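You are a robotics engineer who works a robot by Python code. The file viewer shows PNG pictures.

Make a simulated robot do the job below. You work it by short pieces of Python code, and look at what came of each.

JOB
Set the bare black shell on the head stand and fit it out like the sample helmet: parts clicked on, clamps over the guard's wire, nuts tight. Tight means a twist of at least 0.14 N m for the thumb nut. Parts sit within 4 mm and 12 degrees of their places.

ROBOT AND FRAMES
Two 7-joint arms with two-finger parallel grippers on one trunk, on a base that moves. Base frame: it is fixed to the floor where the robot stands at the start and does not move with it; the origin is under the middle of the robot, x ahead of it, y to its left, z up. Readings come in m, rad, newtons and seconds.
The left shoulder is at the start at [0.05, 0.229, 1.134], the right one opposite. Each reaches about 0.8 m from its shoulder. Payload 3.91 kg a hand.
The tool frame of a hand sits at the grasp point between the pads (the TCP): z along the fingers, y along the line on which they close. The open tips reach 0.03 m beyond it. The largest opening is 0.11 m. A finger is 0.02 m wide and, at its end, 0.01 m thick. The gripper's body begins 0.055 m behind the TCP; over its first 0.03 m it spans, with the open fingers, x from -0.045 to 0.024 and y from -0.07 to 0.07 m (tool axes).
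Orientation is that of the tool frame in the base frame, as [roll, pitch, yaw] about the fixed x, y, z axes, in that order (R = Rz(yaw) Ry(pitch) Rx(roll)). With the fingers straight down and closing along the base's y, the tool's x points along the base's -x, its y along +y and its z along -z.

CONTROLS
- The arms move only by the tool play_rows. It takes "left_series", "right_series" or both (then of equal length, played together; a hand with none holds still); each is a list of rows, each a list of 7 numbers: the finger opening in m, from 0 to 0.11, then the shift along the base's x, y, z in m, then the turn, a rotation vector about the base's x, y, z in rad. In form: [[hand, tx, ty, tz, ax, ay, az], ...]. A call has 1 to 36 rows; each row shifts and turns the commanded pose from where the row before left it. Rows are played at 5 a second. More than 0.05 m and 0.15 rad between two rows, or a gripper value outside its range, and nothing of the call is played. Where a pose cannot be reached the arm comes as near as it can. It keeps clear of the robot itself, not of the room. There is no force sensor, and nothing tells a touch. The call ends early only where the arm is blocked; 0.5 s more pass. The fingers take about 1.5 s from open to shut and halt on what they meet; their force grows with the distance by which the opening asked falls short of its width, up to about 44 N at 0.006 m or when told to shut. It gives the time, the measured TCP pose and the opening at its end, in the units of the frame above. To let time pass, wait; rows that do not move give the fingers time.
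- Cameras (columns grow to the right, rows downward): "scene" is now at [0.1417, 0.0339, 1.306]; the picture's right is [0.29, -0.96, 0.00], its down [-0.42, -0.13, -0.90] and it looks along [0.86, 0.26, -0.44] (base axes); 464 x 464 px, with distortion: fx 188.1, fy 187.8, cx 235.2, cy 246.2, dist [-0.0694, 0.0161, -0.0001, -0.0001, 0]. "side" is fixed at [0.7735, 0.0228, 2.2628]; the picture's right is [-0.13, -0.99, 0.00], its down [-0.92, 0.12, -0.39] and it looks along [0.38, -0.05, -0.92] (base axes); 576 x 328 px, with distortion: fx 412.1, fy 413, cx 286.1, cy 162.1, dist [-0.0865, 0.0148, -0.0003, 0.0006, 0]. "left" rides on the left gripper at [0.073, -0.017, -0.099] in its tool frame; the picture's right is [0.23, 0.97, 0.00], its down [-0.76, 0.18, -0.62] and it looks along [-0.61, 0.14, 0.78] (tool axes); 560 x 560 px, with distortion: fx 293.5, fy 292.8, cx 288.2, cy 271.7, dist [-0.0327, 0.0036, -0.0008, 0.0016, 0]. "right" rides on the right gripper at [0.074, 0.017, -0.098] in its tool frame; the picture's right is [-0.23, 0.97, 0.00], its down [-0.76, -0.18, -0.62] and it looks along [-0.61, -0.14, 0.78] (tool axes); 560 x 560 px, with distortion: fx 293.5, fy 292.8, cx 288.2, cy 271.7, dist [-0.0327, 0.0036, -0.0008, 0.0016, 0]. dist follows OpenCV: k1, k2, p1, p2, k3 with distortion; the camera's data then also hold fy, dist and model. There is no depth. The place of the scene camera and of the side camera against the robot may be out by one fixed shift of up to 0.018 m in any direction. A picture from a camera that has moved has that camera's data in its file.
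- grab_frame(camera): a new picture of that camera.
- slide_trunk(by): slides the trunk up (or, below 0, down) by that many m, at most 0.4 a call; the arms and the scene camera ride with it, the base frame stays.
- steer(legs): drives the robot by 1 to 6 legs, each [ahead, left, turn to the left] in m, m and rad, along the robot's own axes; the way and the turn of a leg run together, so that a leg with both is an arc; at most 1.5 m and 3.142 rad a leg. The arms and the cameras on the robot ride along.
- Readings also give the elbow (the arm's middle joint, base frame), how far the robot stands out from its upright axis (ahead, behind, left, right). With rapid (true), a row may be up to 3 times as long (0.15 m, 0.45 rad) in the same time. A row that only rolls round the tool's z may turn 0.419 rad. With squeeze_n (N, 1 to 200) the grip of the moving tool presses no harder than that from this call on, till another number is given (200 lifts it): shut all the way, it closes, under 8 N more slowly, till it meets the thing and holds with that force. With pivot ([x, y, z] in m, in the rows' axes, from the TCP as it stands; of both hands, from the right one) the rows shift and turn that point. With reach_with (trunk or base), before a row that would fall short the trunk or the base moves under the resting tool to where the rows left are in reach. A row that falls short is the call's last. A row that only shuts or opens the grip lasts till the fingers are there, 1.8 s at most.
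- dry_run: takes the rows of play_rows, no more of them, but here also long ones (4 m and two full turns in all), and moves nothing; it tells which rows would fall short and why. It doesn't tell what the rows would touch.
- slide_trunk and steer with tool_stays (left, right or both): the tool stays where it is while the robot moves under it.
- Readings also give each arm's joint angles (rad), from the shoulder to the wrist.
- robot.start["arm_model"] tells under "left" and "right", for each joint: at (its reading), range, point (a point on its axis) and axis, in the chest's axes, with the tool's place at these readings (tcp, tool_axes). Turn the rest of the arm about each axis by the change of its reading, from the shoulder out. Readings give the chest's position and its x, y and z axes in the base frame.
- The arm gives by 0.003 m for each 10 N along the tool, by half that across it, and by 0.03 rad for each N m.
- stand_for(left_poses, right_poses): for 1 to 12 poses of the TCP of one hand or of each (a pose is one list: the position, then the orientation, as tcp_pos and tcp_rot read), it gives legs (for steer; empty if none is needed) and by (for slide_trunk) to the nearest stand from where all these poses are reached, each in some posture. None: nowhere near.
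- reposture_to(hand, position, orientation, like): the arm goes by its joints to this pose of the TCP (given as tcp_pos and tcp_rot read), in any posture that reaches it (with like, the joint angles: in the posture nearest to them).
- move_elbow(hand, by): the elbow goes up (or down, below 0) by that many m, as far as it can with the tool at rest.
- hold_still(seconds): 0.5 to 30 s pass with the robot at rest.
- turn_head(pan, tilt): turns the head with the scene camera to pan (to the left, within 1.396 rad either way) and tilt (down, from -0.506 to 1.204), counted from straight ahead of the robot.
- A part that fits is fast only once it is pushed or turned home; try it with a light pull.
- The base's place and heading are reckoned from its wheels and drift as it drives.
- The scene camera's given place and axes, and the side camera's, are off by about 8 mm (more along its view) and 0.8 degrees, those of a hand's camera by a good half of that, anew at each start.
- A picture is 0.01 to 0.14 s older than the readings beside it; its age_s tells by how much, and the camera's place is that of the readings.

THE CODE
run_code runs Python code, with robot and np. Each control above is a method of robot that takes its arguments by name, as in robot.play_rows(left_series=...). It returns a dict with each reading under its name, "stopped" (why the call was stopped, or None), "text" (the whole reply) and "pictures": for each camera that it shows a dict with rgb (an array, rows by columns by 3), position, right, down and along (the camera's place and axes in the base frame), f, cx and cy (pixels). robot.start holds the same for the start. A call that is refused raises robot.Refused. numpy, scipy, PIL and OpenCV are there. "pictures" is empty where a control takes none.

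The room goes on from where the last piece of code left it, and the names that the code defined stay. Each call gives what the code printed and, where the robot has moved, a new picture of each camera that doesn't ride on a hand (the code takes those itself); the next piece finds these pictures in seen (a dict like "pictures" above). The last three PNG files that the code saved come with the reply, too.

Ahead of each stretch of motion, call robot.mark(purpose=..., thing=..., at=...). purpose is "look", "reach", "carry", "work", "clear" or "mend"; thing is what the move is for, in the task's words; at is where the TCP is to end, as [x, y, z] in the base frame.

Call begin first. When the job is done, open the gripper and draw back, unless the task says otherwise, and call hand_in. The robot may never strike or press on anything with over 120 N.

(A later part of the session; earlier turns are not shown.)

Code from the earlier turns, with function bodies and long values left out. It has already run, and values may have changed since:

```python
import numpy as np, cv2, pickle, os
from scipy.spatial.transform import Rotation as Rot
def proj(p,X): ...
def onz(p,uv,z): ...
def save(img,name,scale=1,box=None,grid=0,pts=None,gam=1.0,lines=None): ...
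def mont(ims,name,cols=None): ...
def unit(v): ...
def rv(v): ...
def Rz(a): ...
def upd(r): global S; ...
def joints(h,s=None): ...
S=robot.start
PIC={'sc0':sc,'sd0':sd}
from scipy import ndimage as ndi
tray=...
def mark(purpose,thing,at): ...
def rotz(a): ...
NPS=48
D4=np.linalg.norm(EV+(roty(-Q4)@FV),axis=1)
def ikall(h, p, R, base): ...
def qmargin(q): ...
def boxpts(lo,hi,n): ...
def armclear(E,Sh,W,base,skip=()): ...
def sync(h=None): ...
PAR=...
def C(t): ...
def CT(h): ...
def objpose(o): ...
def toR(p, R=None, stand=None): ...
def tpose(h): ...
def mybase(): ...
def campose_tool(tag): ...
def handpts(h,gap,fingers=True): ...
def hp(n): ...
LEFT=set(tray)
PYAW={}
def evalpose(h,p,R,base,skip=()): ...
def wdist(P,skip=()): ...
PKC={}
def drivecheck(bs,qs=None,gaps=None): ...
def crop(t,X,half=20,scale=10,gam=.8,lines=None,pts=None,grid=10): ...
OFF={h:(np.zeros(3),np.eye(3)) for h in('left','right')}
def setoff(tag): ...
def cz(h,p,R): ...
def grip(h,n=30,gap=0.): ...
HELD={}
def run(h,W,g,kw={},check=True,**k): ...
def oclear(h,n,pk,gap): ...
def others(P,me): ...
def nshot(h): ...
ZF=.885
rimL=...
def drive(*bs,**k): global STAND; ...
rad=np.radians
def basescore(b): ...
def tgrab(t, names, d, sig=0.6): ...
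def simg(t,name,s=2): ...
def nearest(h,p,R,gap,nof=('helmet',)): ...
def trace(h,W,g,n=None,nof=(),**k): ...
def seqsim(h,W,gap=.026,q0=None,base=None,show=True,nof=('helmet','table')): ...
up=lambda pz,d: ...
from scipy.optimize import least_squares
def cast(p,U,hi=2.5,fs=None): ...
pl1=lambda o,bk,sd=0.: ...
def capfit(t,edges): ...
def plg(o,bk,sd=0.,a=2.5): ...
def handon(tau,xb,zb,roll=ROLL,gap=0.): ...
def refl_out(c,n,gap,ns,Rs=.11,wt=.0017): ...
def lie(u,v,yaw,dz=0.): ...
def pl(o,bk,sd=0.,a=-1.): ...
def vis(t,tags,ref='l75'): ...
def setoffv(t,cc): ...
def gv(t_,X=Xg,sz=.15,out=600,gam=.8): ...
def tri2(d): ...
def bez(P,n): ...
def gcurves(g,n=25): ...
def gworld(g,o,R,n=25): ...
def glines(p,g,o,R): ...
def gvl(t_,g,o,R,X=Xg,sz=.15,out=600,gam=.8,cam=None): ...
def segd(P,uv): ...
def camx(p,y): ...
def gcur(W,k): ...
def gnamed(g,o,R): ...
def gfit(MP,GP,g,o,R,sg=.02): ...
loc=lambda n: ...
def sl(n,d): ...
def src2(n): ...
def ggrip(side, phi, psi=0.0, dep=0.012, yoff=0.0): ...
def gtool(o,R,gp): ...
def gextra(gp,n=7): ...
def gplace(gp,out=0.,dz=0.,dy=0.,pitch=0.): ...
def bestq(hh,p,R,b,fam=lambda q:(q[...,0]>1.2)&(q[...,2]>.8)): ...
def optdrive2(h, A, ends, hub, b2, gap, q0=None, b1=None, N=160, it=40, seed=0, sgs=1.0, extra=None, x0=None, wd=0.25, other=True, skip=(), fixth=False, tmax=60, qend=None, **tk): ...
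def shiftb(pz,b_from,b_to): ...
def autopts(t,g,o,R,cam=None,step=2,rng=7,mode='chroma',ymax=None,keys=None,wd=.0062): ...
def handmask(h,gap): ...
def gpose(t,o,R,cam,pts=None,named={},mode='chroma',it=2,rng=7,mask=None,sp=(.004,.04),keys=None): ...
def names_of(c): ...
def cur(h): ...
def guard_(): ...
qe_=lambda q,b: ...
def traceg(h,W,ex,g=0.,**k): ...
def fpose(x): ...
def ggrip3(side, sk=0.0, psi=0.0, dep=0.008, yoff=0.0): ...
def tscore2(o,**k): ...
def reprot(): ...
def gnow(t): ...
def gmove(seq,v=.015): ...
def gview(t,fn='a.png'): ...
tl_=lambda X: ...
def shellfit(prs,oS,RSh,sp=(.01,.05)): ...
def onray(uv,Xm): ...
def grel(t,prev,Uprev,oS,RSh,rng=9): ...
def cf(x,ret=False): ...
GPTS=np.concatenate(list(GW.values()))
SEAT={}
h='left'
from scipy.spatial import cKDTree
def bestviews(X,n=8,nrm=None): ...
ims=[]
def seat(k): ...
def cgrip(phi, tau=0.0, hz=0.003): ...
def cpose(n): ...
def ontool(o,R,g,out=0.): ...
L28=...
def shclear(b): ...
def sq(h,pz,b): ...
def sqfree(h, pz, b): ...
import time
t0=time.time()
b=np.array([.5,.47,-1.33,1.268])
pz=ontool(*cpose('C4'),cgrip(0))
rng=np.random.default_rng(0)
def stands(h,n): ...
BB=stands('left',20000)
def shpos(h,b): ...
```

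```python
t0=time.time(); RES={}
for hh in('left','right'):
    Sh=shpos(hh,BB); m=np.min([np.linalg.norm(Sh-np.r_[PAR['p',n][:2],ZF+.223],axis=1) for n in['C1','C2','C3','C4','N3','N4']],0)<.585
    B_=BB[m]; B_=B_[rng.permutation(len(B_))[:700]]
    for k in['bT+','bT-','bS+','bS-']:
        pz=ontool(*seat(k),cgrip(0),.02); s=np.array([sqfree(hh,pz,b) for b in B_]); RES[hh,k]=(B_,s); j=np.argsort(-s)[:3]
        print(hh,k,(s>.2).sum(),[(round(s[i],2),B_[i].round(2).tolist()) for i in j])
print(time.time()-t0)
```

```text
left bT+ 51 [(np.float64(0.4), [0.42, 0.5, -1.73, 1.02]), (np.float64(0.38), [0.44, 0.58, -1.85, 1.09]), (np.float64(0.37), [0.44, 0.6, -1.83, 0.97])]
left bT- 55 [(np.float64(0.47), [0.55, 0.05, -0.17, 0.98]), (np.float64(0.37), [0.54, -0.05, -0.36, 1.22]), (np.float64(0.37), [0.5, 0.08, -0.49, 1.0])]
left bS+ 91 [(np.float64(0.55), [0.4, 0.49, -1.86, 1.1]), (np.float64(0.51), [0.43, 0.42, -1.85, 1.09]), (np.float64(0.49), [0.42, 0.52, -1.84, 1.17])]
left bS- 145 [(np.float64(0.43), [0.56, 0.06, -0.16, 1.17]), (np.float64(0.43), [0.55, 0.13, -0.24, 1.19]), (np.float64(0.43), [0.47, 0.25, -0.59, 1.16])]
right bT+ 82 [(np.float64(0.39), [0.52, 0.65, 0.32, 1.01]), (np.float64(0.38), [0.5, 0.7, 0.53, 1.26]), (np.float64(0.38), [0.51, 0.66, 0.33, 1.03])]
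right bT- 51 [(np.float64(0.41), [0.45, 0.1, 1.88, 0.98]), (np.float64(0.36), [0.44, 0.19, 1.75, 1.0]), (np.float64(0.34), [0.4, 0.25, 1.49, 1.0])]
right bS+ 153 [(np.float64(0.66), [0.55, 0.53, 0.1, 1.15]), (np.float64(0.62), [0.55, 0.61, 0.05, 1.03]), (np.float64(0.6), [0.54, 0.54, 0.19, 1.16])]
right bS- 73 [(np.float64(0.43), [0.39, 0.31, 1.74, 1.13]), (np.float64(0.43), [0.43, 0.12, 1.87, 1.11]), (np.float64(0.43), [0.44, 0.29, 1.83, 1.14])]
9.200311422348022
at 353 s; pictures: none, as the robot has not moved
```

```python
L28+='''
def cgrip(phi,tau=0.,hz=.0025):
    # tool pose in the clamp's frame; phi 0: camera on the hole side; tau<0: the hand leans away from its camera, which comes over the hole
    R=Rz(phi)@np.diag([-1.,1,-1])@Rot.from_rotvec([0,-tau,0]).as_matrix(); d=Rz(phi)@np.array([1.,0,0])
    mid=np.array([-.001 if abs(np.sin(phi))<.5 else .0067,0,0])+d*np.sin(tau)*.008
    return mid+[0,0,hz+.01*abs(np.sin(tau))]-R[:,2]*.03,R
def camang(g,h='left'):
    c=g[0]+g[1]@CT(h)['position']; return np.degrees(np.arctan2(c[:2],c[2]))
def wireclear(h,pz,gap):
    t,R=objpose('H'); H=handpts(h,gap,True); f=boxpts([-.01,gap/2,0],[.01,gap/2+.0105,.03],(6,4,8)); H=np.r_[H,np.c_[f,np.zeros(len(f))],np.c_[f*[1,-1,1],np.zeros(len(f))]]
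    return (GK.query((pz[0]+H[:,:3]@pz[1].T-t)@R)[0]-H[:,3]-.0031).min()
'''
exec(L28); open('lib28.py','w').write(L28); GK=cKDTree(GPTS)
BL=BB[(BB[:,2]<-.9)&(BB[:,2]>-1.7)]; ShL=shpos('left',BL)
def bestbase(h,pz,Bs,Sh,n=120,dmax=.59,dmin=.3,f=sq):
    d=np.linalg.norm(Sh-(pz[0]-.19*pz[1][:,2]),axis=1); i=np.flatnonzero((d<dmax)&(d>dmin)); i=i[rng.permutation(len(i))[:n]]
    if not len(i): return -1,None
    s=[f(h,pz,Bs[j]) for j in i]; j=int(np.argmax(s)); return round(s[j],2),Bs[i[j]].round(2)
for n in ['C1','C2','C3','C4']:
    o,R=cpose(n); print(n)
    for phi in(0,90,180,270):
        for tau in(-15,-27):
            g=cgrip(rad(phi),rad(tau)); c={}
            for out in(0,.05,.1):
                for k_,v in nearest('left',*ontool(o,R,g,out),.03 if phi%180==0 else .045,('table',)).items(): c[k_]=min(c.get(k_,99),v[0])
            print('  ',phi,tau,camang(g).round(),c,*bestbase('left',ontool(o,R,g),BL,ShL))
for k in ['bT+','bT-','bS+','bS-']:
    o,R=seat(k); print(k)
    for phi in(0,90,180,270):
        for tau in(-15,-27):
            g=cgrip(rad(phi),rad(tau)); gap=.026 if phi%180==0 else .04; c={}
            for out in(0,.03,.06):
                for k_,v in nearest('left',*ontool(o,R,g,out),gap,('helmet',)).items(): c[k_]=min(c.get(k_,99),v[0])
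            pz=ontool(o,R,g); print('  ',phi,tau,'z',pz[1][:,2].round(2),'x',pz[1][:,0].round(2),c,'wire %.1f'%(wireclear('left',pz,gap)*1e3))
```

```text
C1
   0 -15 [-16.  -7.] {} 0.43 [ 0.52  0.55 -1.46  1.18]
   0 -27 [-5. -7.] {} 0.33 [ 0.53  0.57 -1.6   1.24]
   90 -15 [ 10. -15.] {} 0.57 [ 0.52  0.57 -1.53  1.25]
   90 -27 [10. -4.] {'helmet': 30.2} 0.33 [ 0.48  0.35 -1.12  1.25]
   180 -15 [15.  7.] {} 0.54 [ 0.53  0.57 -1.6   1.24]
   180 -27 [4. 7.] {} 0.41 [ 0.53  0.19 -1.48  1.22]
   270 -15 [-5. 15.] {} 0.2 [ 0.54  0.46 -1.57  1.25]
   270 -27 [-5.  4.] {'wall': 29.6} -1 None
C2
   0 -15 [-16.  -7.] {} 0.61 [ 0.5   0.5  -1.58  1.25]
   0 -27 [-5. -7.] {} 0.54 [ 0.5   0.45 -1.45  1.25]
   90 -15 [ 10. -15.] {} 0.5 [ 0.53  0.57 -1.6   1.24]
   90 -27 [10. -4.] {} 0.54 [ 0.52  0.06 -1.4   1.01]
   180 -15 [15.  7.] {} 0.08 [ 0.54  0.46 -1.57  1.25]
   180 -27 [4. 7.] {'wall': 36.1} -1 None
   270 -15 [-5. 15.] {} 0.46 [ 0.53  0.57 -1.6   1.24]
   270 -27 [-5.  4.] {} 0.21 [ 0.54  0.57 -1.7   1.2 ]
C3
   0 -15 [-16.  -7.] {'helmet': 6.4} 0.34 [ 0.49  0.54 -1.46  1.21]
   0 -27 [-5. -7.] {'sample': 17.2, 'helmet': 4.0} 0.26 [ 0.51  0.53 -1.4   1.21]
   90 -15 [ 10. -15.] {'helmet': -23.1} -0.23 [ 0.45  0.56 -1.27  1.27]
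   90 -27 [10. -4.] {'helmet': -61.7} -0.69 [ 0.48  0.67 -1.44  1.08]
   180 -15 [15.  7.] {'helmet': 15.2} 0.44 [ 0.54  0.3  -1.61  1.25]
   180 -27 [4. 7.] {'helmet': 22.7} 0.67 [ 0.52  0.07 -1.45  1.13]
   270 -15 [-5. 15.] {'helmet': 15.4} 0.54 [ 0.51  0.57 -1.65  1.26]
   270 -27 [-5.  4.] {} 0.4 [ 0.52  0.49 -1.41  1.17]
C4
   0 -15 [-16.  -7.] {} 0.65 [ 0.53  0.23 -1.56  1.25]
   0 -27 [-5. -7.] {} 0.43 [ 0.54  0.46 -1.57  1.25]
   90 -15 [ 10. -15.] {'helmet': 34.3} 0.46 [ 0.5   0.09 -1.37  1.23]
   90 -27 [10. -4.] {'helmet': -0.9} 0.04 [ 0.4   0.08 -1.24  1.24]
   180 -15 [15.  7.] {} 0.91 [ 0.49  0.13 -1.66  1.18]
   180 -27 [4. 7.] {} 0.94 [ 0.52  0.13 -1.49  1.11]
   270 -15 [-5. 15.] {} 0.64 [ 0.53  0.2  -1.55  1.21]
   270 -27 [-5.  4.] {} 0.28 [ 0.53  0.18 -1.53  1.11]
bT+
   0 -15 z [ 0.85  0.48 -0.22] x [0.21 0.06 0.98] {} wire 4.5
   0 -27 z [ 0.87  0.49 -0.01] x [ 0.03 -0.04  1.  ] {} wire 5.7
   90 -15 z [ 0.61  0.66 -0.43] x [-0.67  0.73  0.17] {} wire 7.3
   90 -27 z [ 0.46  0.8  -0.39] x [-0.78  0.57  0.25] {} wire 7.4
   180 -15 z [ 0.63  0.39 -0.68] x [-0.61 -0.3  -0.74] {} wire 2.8
   180 -27 z [ 0.49  0.32 -0.81] x [-0.73 -0.37 -0.58] {} wire 5.4
   270 -15 z [ 0.86  0.21 -0.46] x [ 0.27 -0.96  0.07] {} wire 7.2
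   270 -27 z [ 0.9   0.01 -0.43] x [ 0.09 -0.98  0.17] {} wire 7.2
bT-
   0 -15 z [ 0.85 -0.48 -0.21] x [ 0.21 -0.06  0.98] {} wire 4.5
   0 -27 z [ 0.88 -0.48 -0.01] x [0.03 0.04 1.  ] {} wire 5.7
   90 -15 z [ 0.87 -0.21 -0.46] x [0.26 0.96 0.07] {} wire 7.2
   90 -27 z [ 0.9  -0.   -0.43] x [0.08 0.98 0.16] {} wire 7.2
   180 -15 z [ 0.63 -0.39 -0.67] x [-0.61  0.29 -0.74] {} wire 2.8
   180 -27 z [ 0.49 -0.32 -0.81] x [-0.73  0.36 -0.58] {} wire 5.4
   270 -15 z [ 0.62 -0.66 -0.43] x [-0.66 -0.73  0.17] {} wire 7.3
   270 -27 z [ 0.47 -0.8  -0.38] x [-0.77 -0.58  0.26] {} wire 7.4
bS+
   0 -15 z [0.59 0.81 0.01] x [ 0.81 -0.59  0.  ] {} wire 5.3
   0 -27 z [0.74 0.67 0.01] x [ 0.67 -0.74 -0.  ] {} wire 6.4
   90 -15 z [0.35 0.9  0.26] x [-0.1  -0.25  0.96] {} wire 7.6
   90 -27 z [0.32 0.83 0.46] x [-0.17 -0.43  0.89] {'table': 17.3} wire 6.6
   180 -15 z [0.11 0.99 0.  ] x [-0.99  0.11 -0.  ] {} wire 2.9
   180 -27 z [-0.1   0.99  0.  ] x [-0.99 -0.1  -0.  ] {} wire 5.1
   270 -15 z [ 0.35  0.9  -0.25] x [-0.09 -0.24 -0.97] {} wire 7.6
   270 -27 z [ 0.32  0.83 -0.45] x [-0.16 -0.42 -0.89] {} wire 7.6
bS-
   0 -15 z [ 0.6  -0.8   0.01] x [ 0.8  0.6 -0. ] {'sample': 15.2} wire 5.3
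   0 -27 z [ 0.75 -0.66  0.01] x [ 0.66  0.75 -0.01] {} wire 6.4
   90 -15 z [ 0.36 -0.9  -0.25] x [-0.09  0.23 -0.97] {'sample': 12.5} wire 7.6
   90 -27 z [ 0.33 -0.83 -0.44] x [-0.16  0.41 -0.9 ] {'sample': 12.9} wire 7.6
   180 -15 z [ 0.11 -0.99  0.01] x [-0.99 -0.11 -0.  ] {'sample': -8.8} wire 2.9
   180 -27 z [-0.1  -1.    0.01] x [-1.   0.1 -0. ] {'sample': -38.7} wire 5.1
   270 -15 z [ 0.35 -0.9   0.27] x [-0.1   0.25  0.96] {'sample': 19.3} wire 7.6
   270 -27 z [ 0.33 -0.82  0.46] x [-0.17  0.43  0.89] {'table': 15.1, 'sample': 23.5} wire 6.6
at 353 s; pictures: none, as the robot has not moved
```

```python
GA=cgrip(0,rad(-27))
pk=ontool(*cpose('C2'),GA); ends=[up(pk,.13),up(pk,.06),pk]
A=[tpose(h)]; b1=mybase(); b2=np.array([.49,.46,-1.42,1.26])
hub0=shiftb(up(pk,.33),b2,b1); print(hub0[0])
t0=time.time(); PL=optdrive2(h,A,ends,hub0,b2,.032,it=45,tmax=100); print(time.time()-t0)
```

```text
[0.8527 0.3069 1.1377]
cem 45 its best 0.754
m 1.63 arm 5.52 self 3.83 body 4.27 fing 1.95 err 1.38 el 3.36 rows 12 q [ 2.48  0.21  1.6   1.59  0.96  0.98 -0.91]
m 1.28 arm 1.47 self 5.21 body 2.79 fing 4.90 err 1.49 el 2.94 rows 8 q [ 2.56  1.16  2.18  1.42  1.29  0.26 -1.77]
[1.   0.98 1.   1.   1.  ] b2 [ 0.515  0.476 -1.425  1.26 ] drive 0.46 hub [0.781 0.262 1.169] -> [1.231 0.332 1.281]
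19.329848289489746
at 353 s; pictures: none, as the robot has not moved
```

```python
print(shclear(PL['b2'])); trace(h,PL['W1'],.032)
print([ (p.round(3),R[:,2].round(2)) for p,R in PL['W2']])
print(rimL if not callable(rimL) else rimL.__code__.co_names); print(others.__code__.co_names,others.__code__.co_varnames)
for n in ['C1','C2','C4']: print(n,oclear(h,n,ontool(*cpose(n),GA),.032))
print('C3',[oclear(h,'C3',ontool(*cpose('C3'),cgrip(rad(p),rad(-27))),g) for p,g in((180,.028),(270,.042))])
print(tray)
```

```text
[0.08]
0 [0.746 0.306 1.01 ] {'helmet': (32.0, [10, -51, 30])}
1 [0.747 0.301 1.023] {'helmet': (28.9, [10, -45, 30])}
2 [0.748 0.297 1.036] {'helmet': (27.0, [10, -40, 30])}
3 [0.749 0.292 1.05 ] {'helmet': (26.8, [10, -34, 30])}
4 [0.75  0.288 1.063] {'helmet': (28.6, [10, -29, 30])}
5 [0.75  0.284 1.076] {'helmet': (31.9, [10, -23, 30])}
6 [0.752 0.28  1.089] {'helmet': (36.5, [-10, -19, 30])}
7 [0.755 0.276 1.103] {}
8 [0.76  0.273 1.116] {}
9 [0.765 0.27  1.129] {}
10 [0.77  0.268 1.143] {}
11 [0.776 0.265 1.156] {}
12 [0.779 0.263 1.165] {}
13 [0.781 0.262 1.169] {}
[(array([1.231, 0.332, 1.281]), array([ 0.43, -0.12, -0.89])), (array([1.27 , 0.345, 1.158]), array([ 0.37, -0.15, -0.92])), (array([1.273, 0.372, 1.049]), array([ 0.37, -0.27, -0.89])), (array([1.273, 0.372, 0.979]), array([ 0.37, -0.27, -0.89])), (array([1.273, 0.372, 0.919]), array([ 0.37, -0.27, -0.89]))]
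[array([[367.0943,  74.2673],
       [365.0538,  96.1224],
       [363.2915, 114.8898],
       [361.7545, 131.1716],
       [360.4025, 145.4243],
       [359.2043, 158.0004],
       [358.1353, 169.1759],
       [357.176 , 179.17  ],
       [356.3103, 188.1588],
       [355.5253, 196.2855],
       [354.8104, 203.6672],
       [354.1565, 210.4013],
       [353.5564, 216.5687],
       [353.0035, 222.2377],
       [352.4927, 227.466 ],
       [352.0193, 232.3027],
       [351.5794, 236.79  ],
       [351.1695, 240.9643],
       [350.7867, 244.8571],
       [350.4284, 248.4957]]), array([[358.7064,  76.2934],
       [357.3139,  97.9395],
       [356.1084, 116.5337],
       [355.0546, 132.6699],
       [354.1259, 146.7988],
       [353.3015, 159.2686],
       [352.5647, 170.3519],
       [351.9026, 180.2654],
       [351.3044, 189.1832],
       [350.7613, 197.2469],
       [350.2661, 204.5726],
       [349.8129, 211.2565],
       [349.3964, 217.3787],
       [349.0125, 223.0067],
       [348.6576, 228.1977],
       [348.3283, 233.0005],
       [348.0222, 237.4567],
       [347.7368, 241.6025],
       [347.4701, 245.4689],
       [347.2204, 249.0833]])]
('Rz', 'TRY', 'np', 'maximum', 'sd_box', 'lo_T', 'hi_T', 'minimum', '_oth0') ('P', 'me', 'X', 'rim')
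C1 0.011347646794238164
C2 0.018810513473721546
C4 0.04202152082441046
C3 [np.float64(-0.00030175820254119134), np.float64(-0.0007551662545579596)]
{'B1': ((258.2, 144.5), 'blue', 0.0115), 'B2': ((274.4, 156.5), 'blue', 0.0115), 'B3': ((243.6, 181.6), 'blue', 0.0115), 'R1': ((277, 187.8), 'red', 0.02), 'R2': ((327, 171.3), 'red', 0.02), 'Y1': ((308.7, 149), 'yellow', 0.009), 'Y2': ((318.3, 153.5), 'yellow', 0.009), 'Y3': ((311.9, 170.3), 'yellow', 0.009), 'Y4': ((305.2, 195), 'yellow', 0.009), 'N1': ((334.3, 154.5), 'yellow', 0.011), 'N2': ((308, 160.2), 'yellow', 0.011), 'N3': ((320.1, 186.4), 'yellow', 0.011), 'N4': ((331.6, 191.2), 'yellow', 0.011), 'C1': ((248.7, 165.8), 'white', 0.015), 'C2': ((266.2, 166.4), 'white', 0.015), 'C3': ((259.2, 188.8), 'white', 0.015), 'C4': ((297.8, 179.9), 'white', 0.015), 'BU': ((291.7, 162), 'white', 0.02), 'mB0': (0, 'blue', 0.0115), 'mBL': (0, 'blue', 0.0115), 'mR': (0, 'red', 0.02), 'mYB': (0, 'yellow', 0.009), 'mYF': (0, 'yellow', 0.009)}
at 353 s; pictures: none, as the robot has not moved
```

```python
L28+='''
def qcheck(h,q): print('q diff',(joints(h)-q).round(2),'margin %.2f'%qmargin(joints(h)).min())
def trunk_to(z):
    d=z-mybase()[3]
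    if abs(d)>.012: upd(robot.slide_trunk(by=float(d))); sync()
'''
exec(L28); open('lib28.py','w').write(L28)
OFF[h]=(np.zeros(3),np.eye(3))
mark('reach','clamp',toR(pk[0]))
run(h,PL['W1'],.032); qcheck(h,PL['q'])
trunk_to(PL['b2'][3]); print(mybase()); drivecheck([PL['b2']])
```

```text
left at [0.7803 0.2826 1.1683] meas-cmd mm [ 1.9 -0.2 -1.1] deg [ 0.12 -0.05 -0.09] gap 0.0325 q [ 2.48  0.23  1.59  1.58  0.96  0.99 -0.92] elb [0.4  0.28 1.38] cz 1.149
q diff [-0.    0.02 -0.01 -0.01  0.    0.01 -0.  ] margin 0.49
[ 0.0836  0.4799 -1.5291  1.2588]
wheel-leg 0.594  edge 0.015 | left hand 0.041 helmet arm 0.138 end [1.23 0.34 1.28] | right hand 0.155 sample arm 0.138 end [ 0.48 -0.04  1.32]
at 358 s; pictures: scene, side
```

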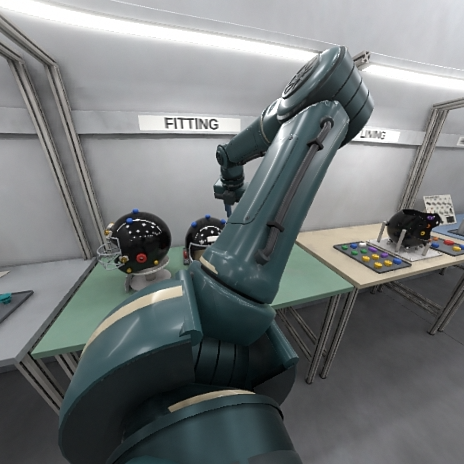

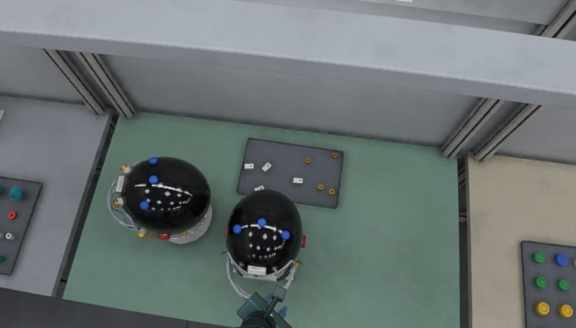

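```python
t=nshot(h); print(t); simg(t,'a.png')
b2=PL['b2'].copy(); b2[0]=.51
drive(b2); t2=nshot(h); print(t2)
save(PIC[t2],'b.png',2,pts=[proj(C(t2),PAR['p',n]) for n in sorted(LEFT)])
```

```text
l118
legs [[0.044 0.424 0.101]] base [ 0.5029  0.472  -1.4351  1.2578] stand 16 t 362.6
l119
at 363 s; pictures: scene, side, a.png, b.png
```

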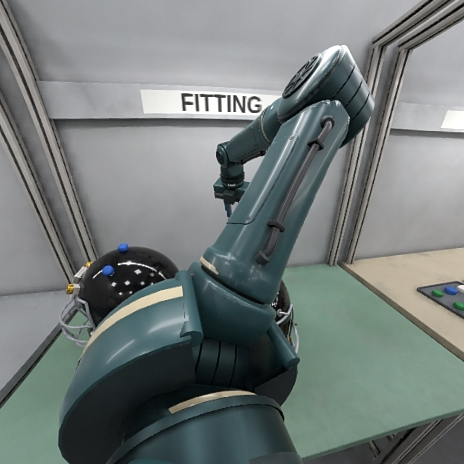

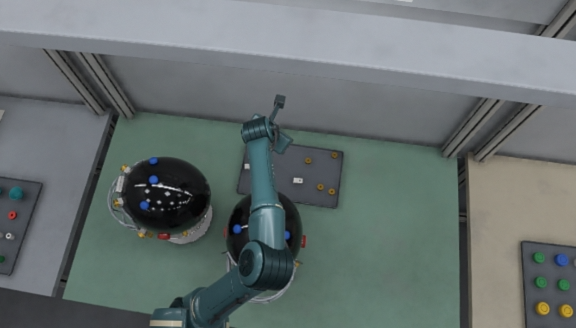

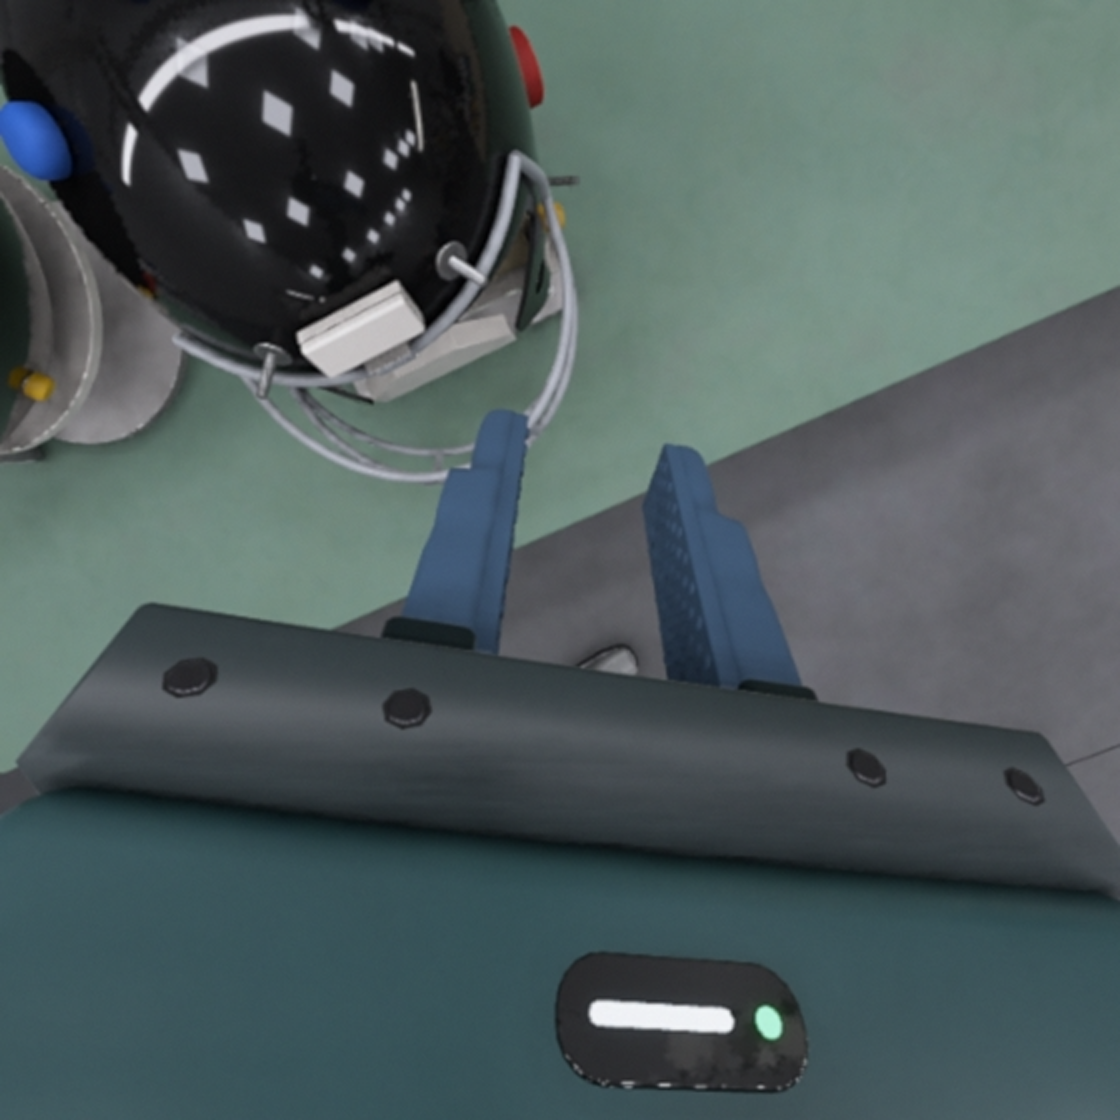

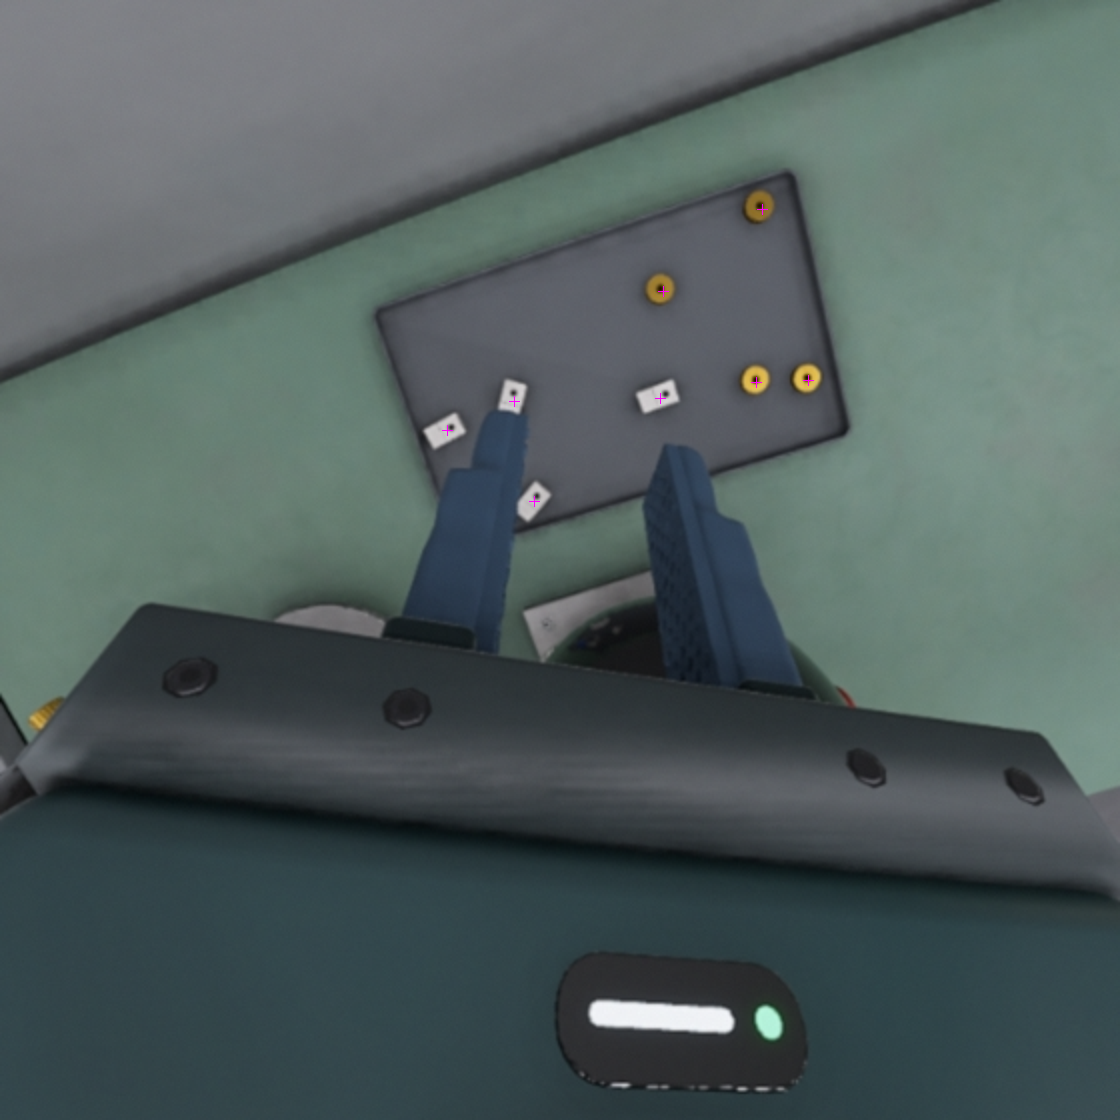

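```python
tgrab(t2,['C1','C4','N1','N2','N3','N4'],np.array([-1.,-.5]))
W=[tpose(h),PL['W2'][1],up(pk,.13),up(pk,.035)]
out,q=seqsim(h,W,.032)
if min(o[0] for o in out)>.25 and min(o[1] for o in out)>.025:
    run(h,W,.032); qcheck(h,q); t=nshot(h); print(t); simg(t,'a.png')
```

```text
C1 [-1.5 -0. ] C4 [-1.4 -1. ] N1 [-2.1 -1.8] N2 [-2.  -1.3] N3 [-1.3 -1.5] N4 [-1.2 -1.6] l119 6 rms 0.14 worst C1 [ 0.1 -0.2] | nuis [-0.  -0.   0.2] [-0.01 -0.01  0.01]
base [ 0.5022  0.4753 -1.4422  1.2578] sd [2.4 3.2 4.1]
1 m 0.50 arm 0.138 self 5.20 err 1.5 [ 2.44  0.54  1.76  1.48  1.02  0.81 -1.14] {}
2 m 0.39 arm 0.074 self 6.73 err 1.5 [ 2.57  0.82  1.89  1.51  1.19  0.58 -1.46] {}
3 m 0.40 arm 0.027 self 7.92 err 1.5 [ 2.54  1.07  2.08  1.42  1.24  0.38 -1.63] {}
left at [1.2759 0.3947 0.9551] meas-cmd mm [4.2 1.  1.3] deg [ 0.37  0.1  -0.15] gap 0.0325 q [ 2.52  1.07  2.07  1.4   1.22  0.4  -1.6 ] elb [1.02 0.43 1.36] cz 1.2578
q diff [-0.02  0.01 -0.01 -0.02 -0.02  0.02  0.03] margin 0.45
l120
at 365 s; pictures: scene, side, a.png
```

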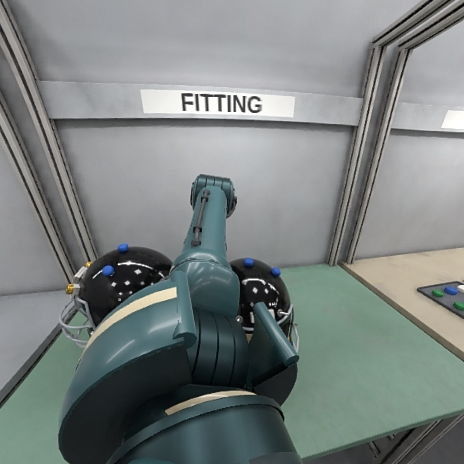

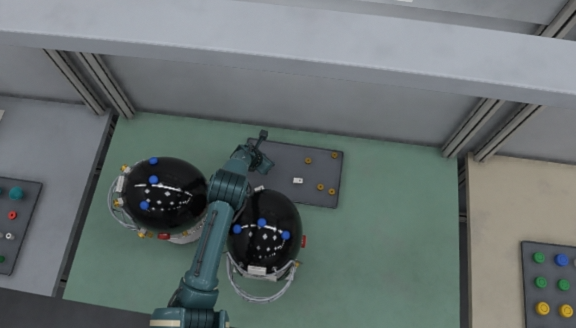

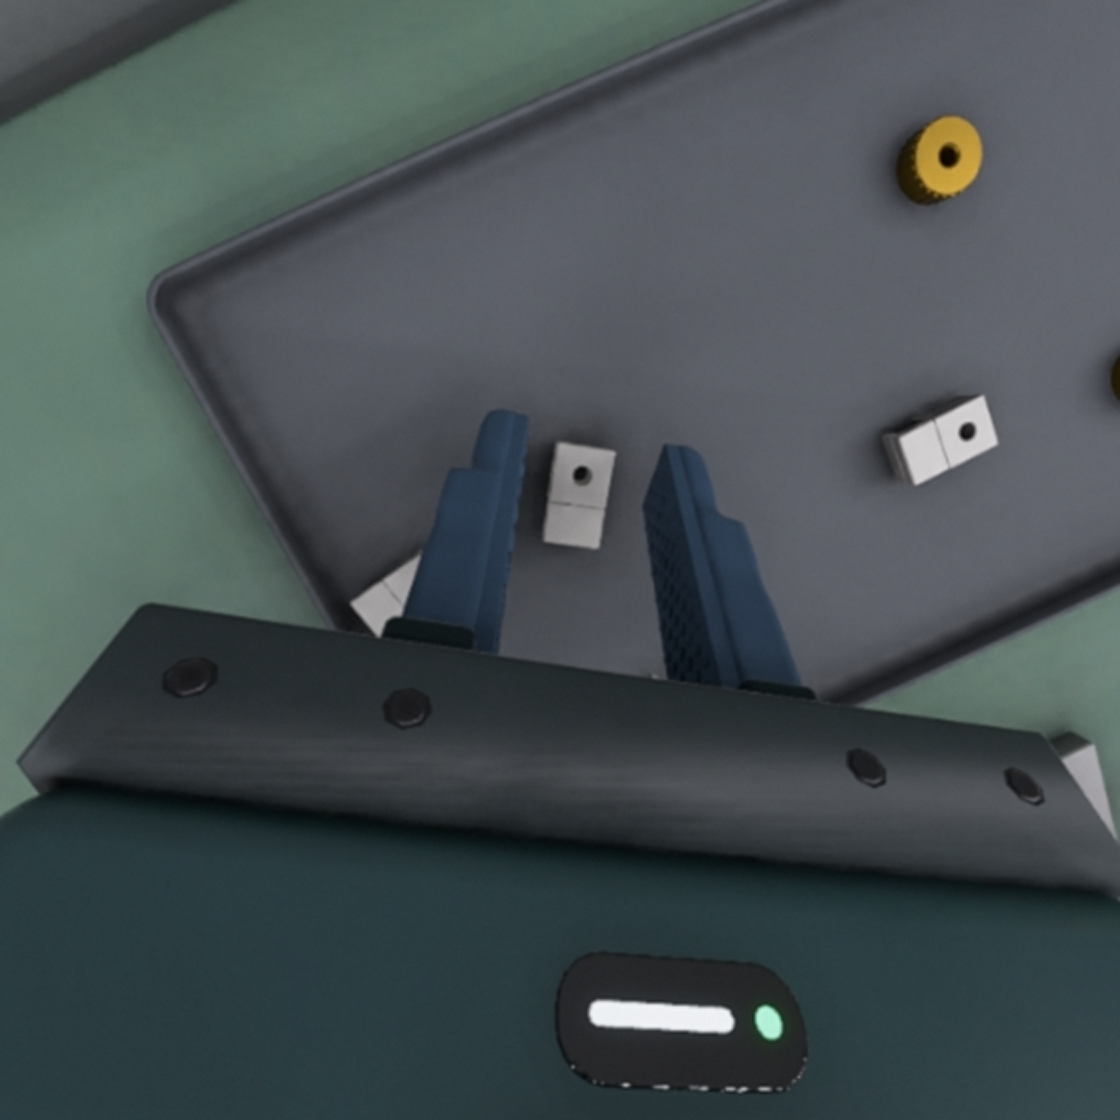

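```python
L28+='''
from scipy.ndimage import map_coordinates as mapc
CD=dict(x0=-.0088,x1=.0222,w=.00875,h=.0113,r=.00307)
def cedges(d=None,sides='abcdh',n=8):
    # points, and a second point just outside the bright face, in the clamp's frame
    d=d or CD; s=np.linspace(.12,.88,n); P=[];N=[]; L=d['x0']+(d['x1']-d['x0'])*np.linspace(.06,.94,2*n); Wd=d['w']*(2*s-1)
    if 'a' in sides: P+=[[d['x0'],y,d['h']] for y in Wd]; N+=[[-1,0,0]]*n
    if 'b' in sides: P+=[[d['x1'],y,d['h']] for y in Wd]; N+=[[1,0,0]]*n
    if 'c' in sides: P+=[[x,d['w'],d['h']] for x in L]; N+=[[0,1,0]]*2*n
    if 'd' in sides: P+=[[x,-d['w'],d['h']] for x in L]; N+=[[0,-1,0]]*2*n
    if 'h' in sides:
        a=np.arange(16)*np.pi/8; P+=[[d['r']*np.cos(x),d['r']*np.sin(x),d['h']] for x in a]; N+=[[-np.cos(x),-np.sin(x),0] for x in a]
    return np.array(P),np.array(N,float)
def lum(t,mode='lum'):
    im=PIC[t]['rgb'].astype(float); return im.mean(2) if mode=='lum' else (im[...,0]+im[...,1])/2-im[...,2]*(1 if mode=='yel' else .5)
def findedge(F,cam,X,N,Z,rng=3,pol=-1,thr=4):
    # X points, N outward in the face, Z the face's normal; the strongest fall of F going outward
    T=np.cross(Z,N); u=proj(cam,X); tg=proj(cam,X+T*1e-4)-u; tg/=np.linalg.norm(tg,axis=1)[:,None]; nn=np.c_[-tg[:,1],tg[:,0]]; nn*=np.sign(((proj(cam,X+N*1e-4)-u)*nn).sum(1))[:,None]
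    s=np.arange(-rng-1,rng+1.01,.125); pr=np.mean([mapc(F,[u[:,1,None]+nn[:,1,None]*s+tg[:,1,None]*a,u[:,0,None]+nn[:,0,None]*s+tg[:,0,None]*a],order=3) for a in(-.7,0,.7)],0)
    g=ndi.gaussian_filter1d(pr,4,axis=1,order=1)*8; g=np.abs(g) if pol==0 else g*pol; j=g[:,8:-8].argmax(1)+8; ok=(g[np.arange(len(j)),j]>thr)&(j>8)&(j<len(s)-9)
    return u+nn*s[j][:,None],nn,ok
def fitpose(t,cam,o,R,model,sp,rngs=(5,2),mode='lum',pol=-1,show=True,thr=4):
    # sp: prior of shift and turn in the part's own frame
    F=lum(t,mode); P,N=model[:2]; sp=np.array(sp,float); x=np.zeros(6); get=lambda x:(o+R@x[:3],R@rv(x[3:]))
    for rg in rngs:
        o_,R_=get(x); U,nn,ok=findedge(F,cam,o_+P@R_.T,N@R_.T,R_[:,2],rg,pol,thr)
        def f(x):
            o_,R_=get(x); return np.r_[((proj(cam,o_+P[ok]@R_.T)-U[ok])*nn[ok]).sum(1)/.25,x/sp]
        s=least_squares(f,x,loss='soft_l1',x_scale=sp); x=s.x
    if show: print(t,'n %d/%d res %.2f'%(ok.sum(),len(ok),np.abs(s.fun[:-6]).mean()*.25),'d mm',(x[:3]*1e3).round(2),'deg',np.degrees(x[3:]).round(1),'sd',(np.sqrt(np.diag(np.linalg.inv(s.jac.T@s.jac)))*[1e3,1e3,1e3,57,57,57]).round(2))
    return (*get(x),U[ok])
def ring(o,R,r,z=0,n=25): a=np.linspace(0,2*np.pi,n); return o+np.c_[r*np.cos(a),r*np.sin(a),np.full(n,z)]@R.T
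def clines(cam,o,R):
    d=CD; return [proj(cam,o+np.array([[d['x0'],-d['w'],d['h']],[d['x1'],-d['w'],d['h']],[d['x1'],d['w'],d['h']],[d['x0'],d['w'],d['h']],[d['x0'],-d['w'],d['h']]])@R.T),proj(cam,ring(o,R,d['r'],d['h'])),proj(cam,ring(o,R,d['r'],0))]
FLAT=[.005,.005,.0002,1e-4,1e-4,.15]
'''
exec(L28); open('lib28.py','w').write(L28)
tgrab(t,['C2','C4','N2'],np.array([0,0.]))
o,R,U=fitpose(t,C(t),*cpose('C2'),cedges(),FLAT); o2,R2,U2=fitpose(t,C(t),*cpose('C2'),cedges(),[.005,.005,.005,1e-4,1e-4,.15])
o4,R4,U4=fitpose(t,C(t),*cpose('C4'),cedges(),FLAT)
mont([crop(t,o+R@[.006,0,.011],32,9,.9,lines=clines(C(t),o,R),pts=U,grid=0),crop(t,o4+R4@[.006,0,.011],32,9,.9,lines=clines(C(t),o4,R4),grid=0)],'a.png')
```

```text
C2 [-1.  -0.7] C4 [0.1 0.1] N2 [-1.5 -0.2] l120 3 rms 0.27 worst C4 [-0.3 -0.1] | nuis [ 0.1  0.1 -0.1] [0.01 0.   0.01]
base [ 0.5021  0.4752 -1.4423  1.2578] sd [1.8 2.6 3.5]
l120 n 64/64 res 0.33 d mm [-0.22 -0.92  2.27] deg [0. 0. 2.] sd [0.06 0.09 0.47 0.01 0.01 0.28]
l120 n 64/64 res 0.32 d mm [-0.34 -1.1   3.54] deg [0.  0.  1.9] sd [0.06 0.09 0.54 0.01 0.01 0.28]
l120 n 64/64 res 0.19 d mm [ 2.13 -0.79  1.51] deg [ 0.   0.  -3.7] sd [0.29 0.19 0.44 0.01 0.01 0.22]
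at 365 s; pictures: a.png
```

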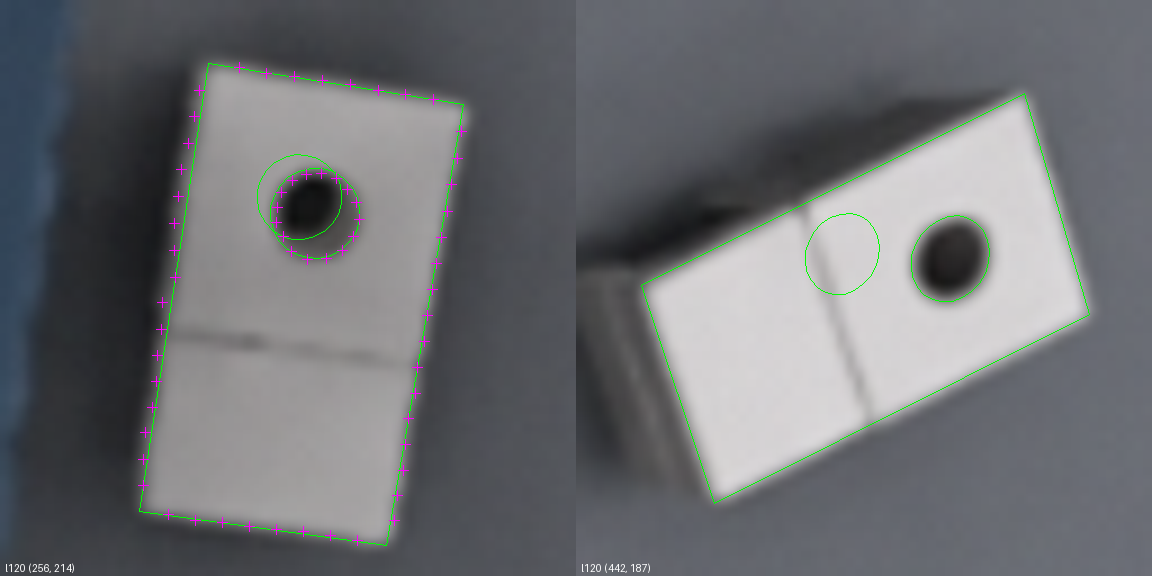

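```python
L28+='''
def lum(t,mode='lum'):
    im=255*(PIC[t]['rgb']/255.)**GAMMA; return im.mean(2) if mode=='lum' else (im[...,0]+im[...,1])/2-im[...,2]*(1 if mode=='yel' else .5)
def rob(r): return np.sign(r)*np.sqrt(2*(np.sqrt(1+r*r)-1)+1e-18)
def fitpose(t,cam,o,R,model,sp,rngs=(5,2),mode='lum',pol=-1,show=True,thr=2,mask=None):
    F=lum(t,mode); P,N=model[:2]; sp=np.array(sp,float); x=np.zeros(6); get=lambda x:(o+R@x[:3],R@rv(x[3:]))
    for rg in rngs:
        o_,R_=get(x); U,nn,ok=findedge(F,cam,o_+P@R_.T,N@R_.T,R_[:,2],rg,pol,thr)
        if mask is not None: ok&=mask(U)
        def f(x):
            o_,R_=get(x); return np.r_[rob(((proj(cam,o_+P[ok]@R_.T)-U[ok])*nn[ok]).sum(1)/.25),x/sp]
        s=least_squares(f,x,x_scale=sp); x=s.x
    if show: print(t,'n %d/%d res %.2f'%(ok.sum(),len(ok),np.abs(s.fun[:-6]).mean()*.25),'d mm',(x[:3]*1e3).round(2),'deg',np.degrees(x[3:]).round(1),'sd',(np.sqrt(np.diag(np.linalg.inv(s.jac.T@s.jac)))*[1e3,1e3,1e3,57,57,57]).round(2))
    return (*get(x),U[ok])
'''
exec(L28); open('lib28.py','w').write(L28)
for GAMMA in(1.6,2.2):
    for n in('C2','C4'): o,R,U=fitpose(t,C(t),*cpose(n),cedges(sides='abcd'),[.005,.005,.005,1e-4,1e-4,.15])
GAMMA=2.2
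# dimensions from several pictures
for tt,n in[('l120','C2'),('l120','C4'),('l50','C4'),('l33','C4'),('r36','C1'),('r31','C4')]:
    cam=C(tt); o,R,U=fitpose(tt,cam,*cpose(n),cedges(sides='abcd'),FLAT,show=False); F=lum(tt); s_=''
    for sd in'abcdh':
        P,N=cedges(sides=sd); U,nn,ok=findedge(F,cam,o+P@R.T,N@R.T,R[:,2],2,-1,2); X=np.array([(onz(cam,u,o[2]+CD['h'])-o)@R for u in U[ok]])
        if sd=='h':
            A_=np.c_[2*X[:,:2],np.ones(len(X))]; c=np.linalg.lstsq(A_,(X[:,:2]**2).sum(1),rcond=None)[0]; s_+=' hole %s r %.2f'%((c[:2]*1e3).round(2),np.sqrt(c[2]+c[:2]@c[:2])*1e3)
        else: s_+=' %s %.2f'%(sd,np.median(X[:,0 if sd in'ab' else 1])*1e3)
    print(tt,n,s_)
```

```text
l120 n 48/48 res 0.17 d mm [-0.26 -0.95  2.26] deg [0.  0.  2.1] sd [0.06 0.06 0.4  0.01 0.01 0.21]
l120 n 48/48 res 0.08 d mm [ 1.76 -0.53  0.98] deg [ 0.  -0.  -3.7] sd [0.26 0.17 0.4  0.01 0.01 0.2 ]
l120 n 48/48 res 0.14 d mm [-0.09 -0.74  0.82] deg [0. 0. 2.] sd [0.06 0.06 0.39 0.01 0.01 0.2 ]
l120 n 48/48 res 0.09 d mm [ 0.85  0.08 -0.4 ] deg [ 0.   0.  -3.6] sd [0.26 0.18 0.41 0.01 0.01 0.21]
l120 C2  a -8.80 b 22.20 c 8.87 d -8.83 hole [0.07 0.08] r 3.12
l120 C4  a -8.80 b 22.20 c 8.75 d -8.75 hole [-0.06  0.02] r 3.15
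l50 C4  a -8.73 b 22.15 c 8.75 d -8.75 hole [0.06 0.  ] r 3.13
l33 C4  a -8.69 b 22.09 c 8.75 d -8.75 hole [0.07 0.01] r 3.18
r36 C1  a -8.80 b 22.20 c 8.81 d -8.81 hole [ 0.08 -0.01] r 3.19
r31 C4  a -8.80 b 22.20 c 8.75 d -8.75 hole [ 0.15 -0.04] r 3.09
at 365 s; pictures: none, as the robot has not moved
```

```python
CD['r']=.00315
oC,RC,U=fitpose(t,C(t),*cpose('C2'),cedges(sides='abcd'),FLAT); setoff(t)
pk=ontool(oC,RC,GA); run(h,[tpose(h),cz(h,*up(pk,.015)),cz(h,*pk)],.029,v=.015)
t=nshot(h); print(t)
o,R,U=fitpose(t,C(t),oC,RC,cedges(sides='abcd'),[.005,.005,.005,1e-4,1e-4,.15])
def intool(t,o,R): p,Rt=campose_tool(t); return Rt.T@(o-p),Rt.T@R
c,F=intool(t,o,R); print('clamp in tool',(c*1e3).round(1),F.round(3)); print('want',(-GA[1].T@GA[0]*1e3).round(1)); print('tool z above floor',campose_tool(t)[0][2]-ZF,GA[0][2])
mont([crop(t,o+R@[.006,0,.011],70,6,.9,lines=clines(C(t),o,R),grid=0)],'a.png')
```

```text
l120 n 48/48 res 0.14 d mm [-0.   -0.66  0.14] deg [ 0.  -0.   2.1] sd [0.05 0.05 0.18 0.01 0.01 0.2 ]
offset cmd-true mm [-3.7 -2.  -1.6] deg [-0.34 -0.08  0.18]
left at [1.2701 0.3935 0.9198] meas-cmd mm [1.5 1.3 2.5] deg [ 0.07  0.21 -0.13] gap 0.029 q [ 2.52  1.17  2.17  1.36  1.24  0.3  -1.65] elb [1.03 0.44 1.34] cz 1.2578
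l121
l121 n 48/48 res 0.22 d mm [ 0.8  -0.02 -0.08] deg [ 0.  -0.  -0.7] sd [0.05 0.05 0.27 0.01 0.01 0.18]
clamp in tool [-6.9 -1.8 35.1] [[-0.891 -0.013  0.454]
 [-0.013  1.     0.005]
 [-0.454 -0.001 -0.891]]
want [-7.3  0.  34.2]
tool z above floor 0.034474546352579405 0.0337701007230465
at 366 s; pictures: scene, side, a.png
```

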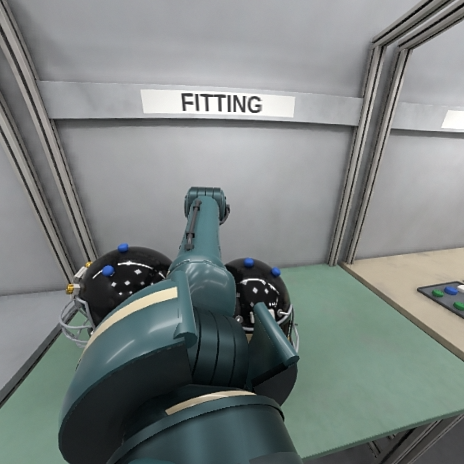

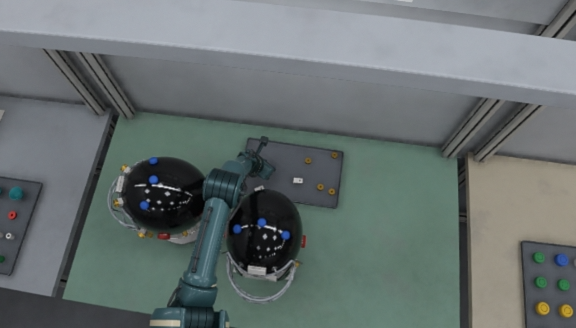

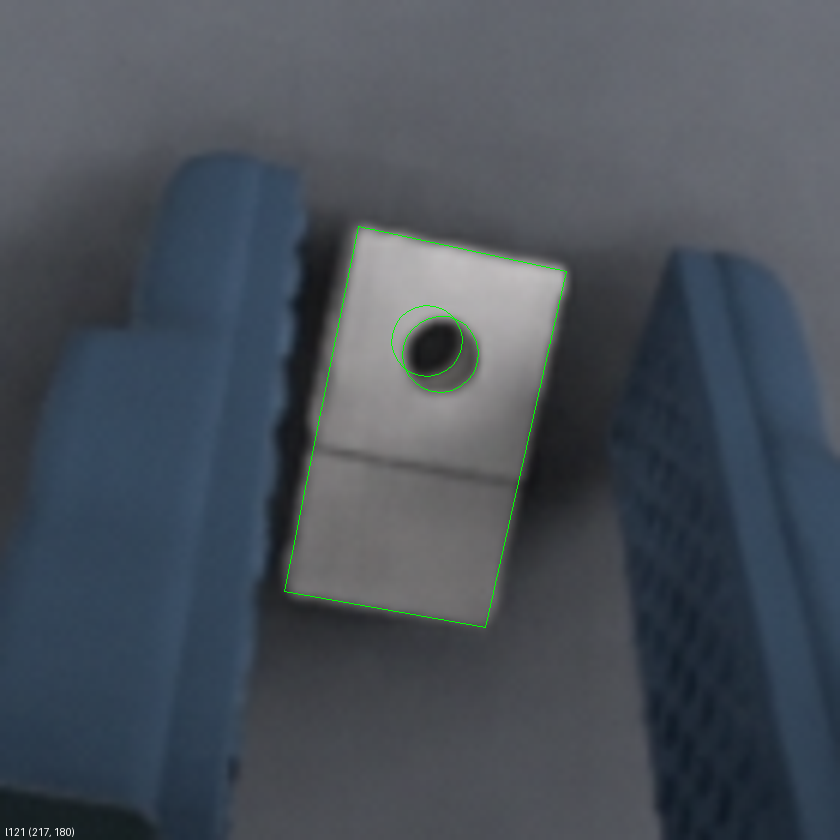

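```python
grip(h,30); print('gap',S[h+'_finger_gap'])
t=nshot(h); print(t)
p,Rt=campose_tool(t); c0=c.copy(); c0[1]=0
c1,F1,U=fitpose(t,CT(h),c0,F,cedges(sides='abcdh'),[.002,.002,.0005,.01,.01,.05])
print((c1*1e3).round(2),F1.round(3))
mont([crop(t,proj(CT(h),c1+F1@[.006,0,.011]),60,7,.9,lines=clines(CT(h),c1,F1),pts=U,grid=0)],'a.png')
HELD[h]=(c1,F1); LEFT.discard('C2'); PKC.clear()
```

```text
gap 0.0169
l122
l122 n 40/64 res 0.22 d mm [ 0.46 -0.36  0.14] deg [-0.1 -0.1  1. ] sd [0.11 0.13 0.33 0.55 0.51 0.25]
[-7.26 -0.36 34.75] [[-0.89   0.002  0.456]
 [ 0.006  1.     0.007]
 [-0.456  0.009 -0.89 ]]
at 367 s; pictures: scene, side, a.png
```

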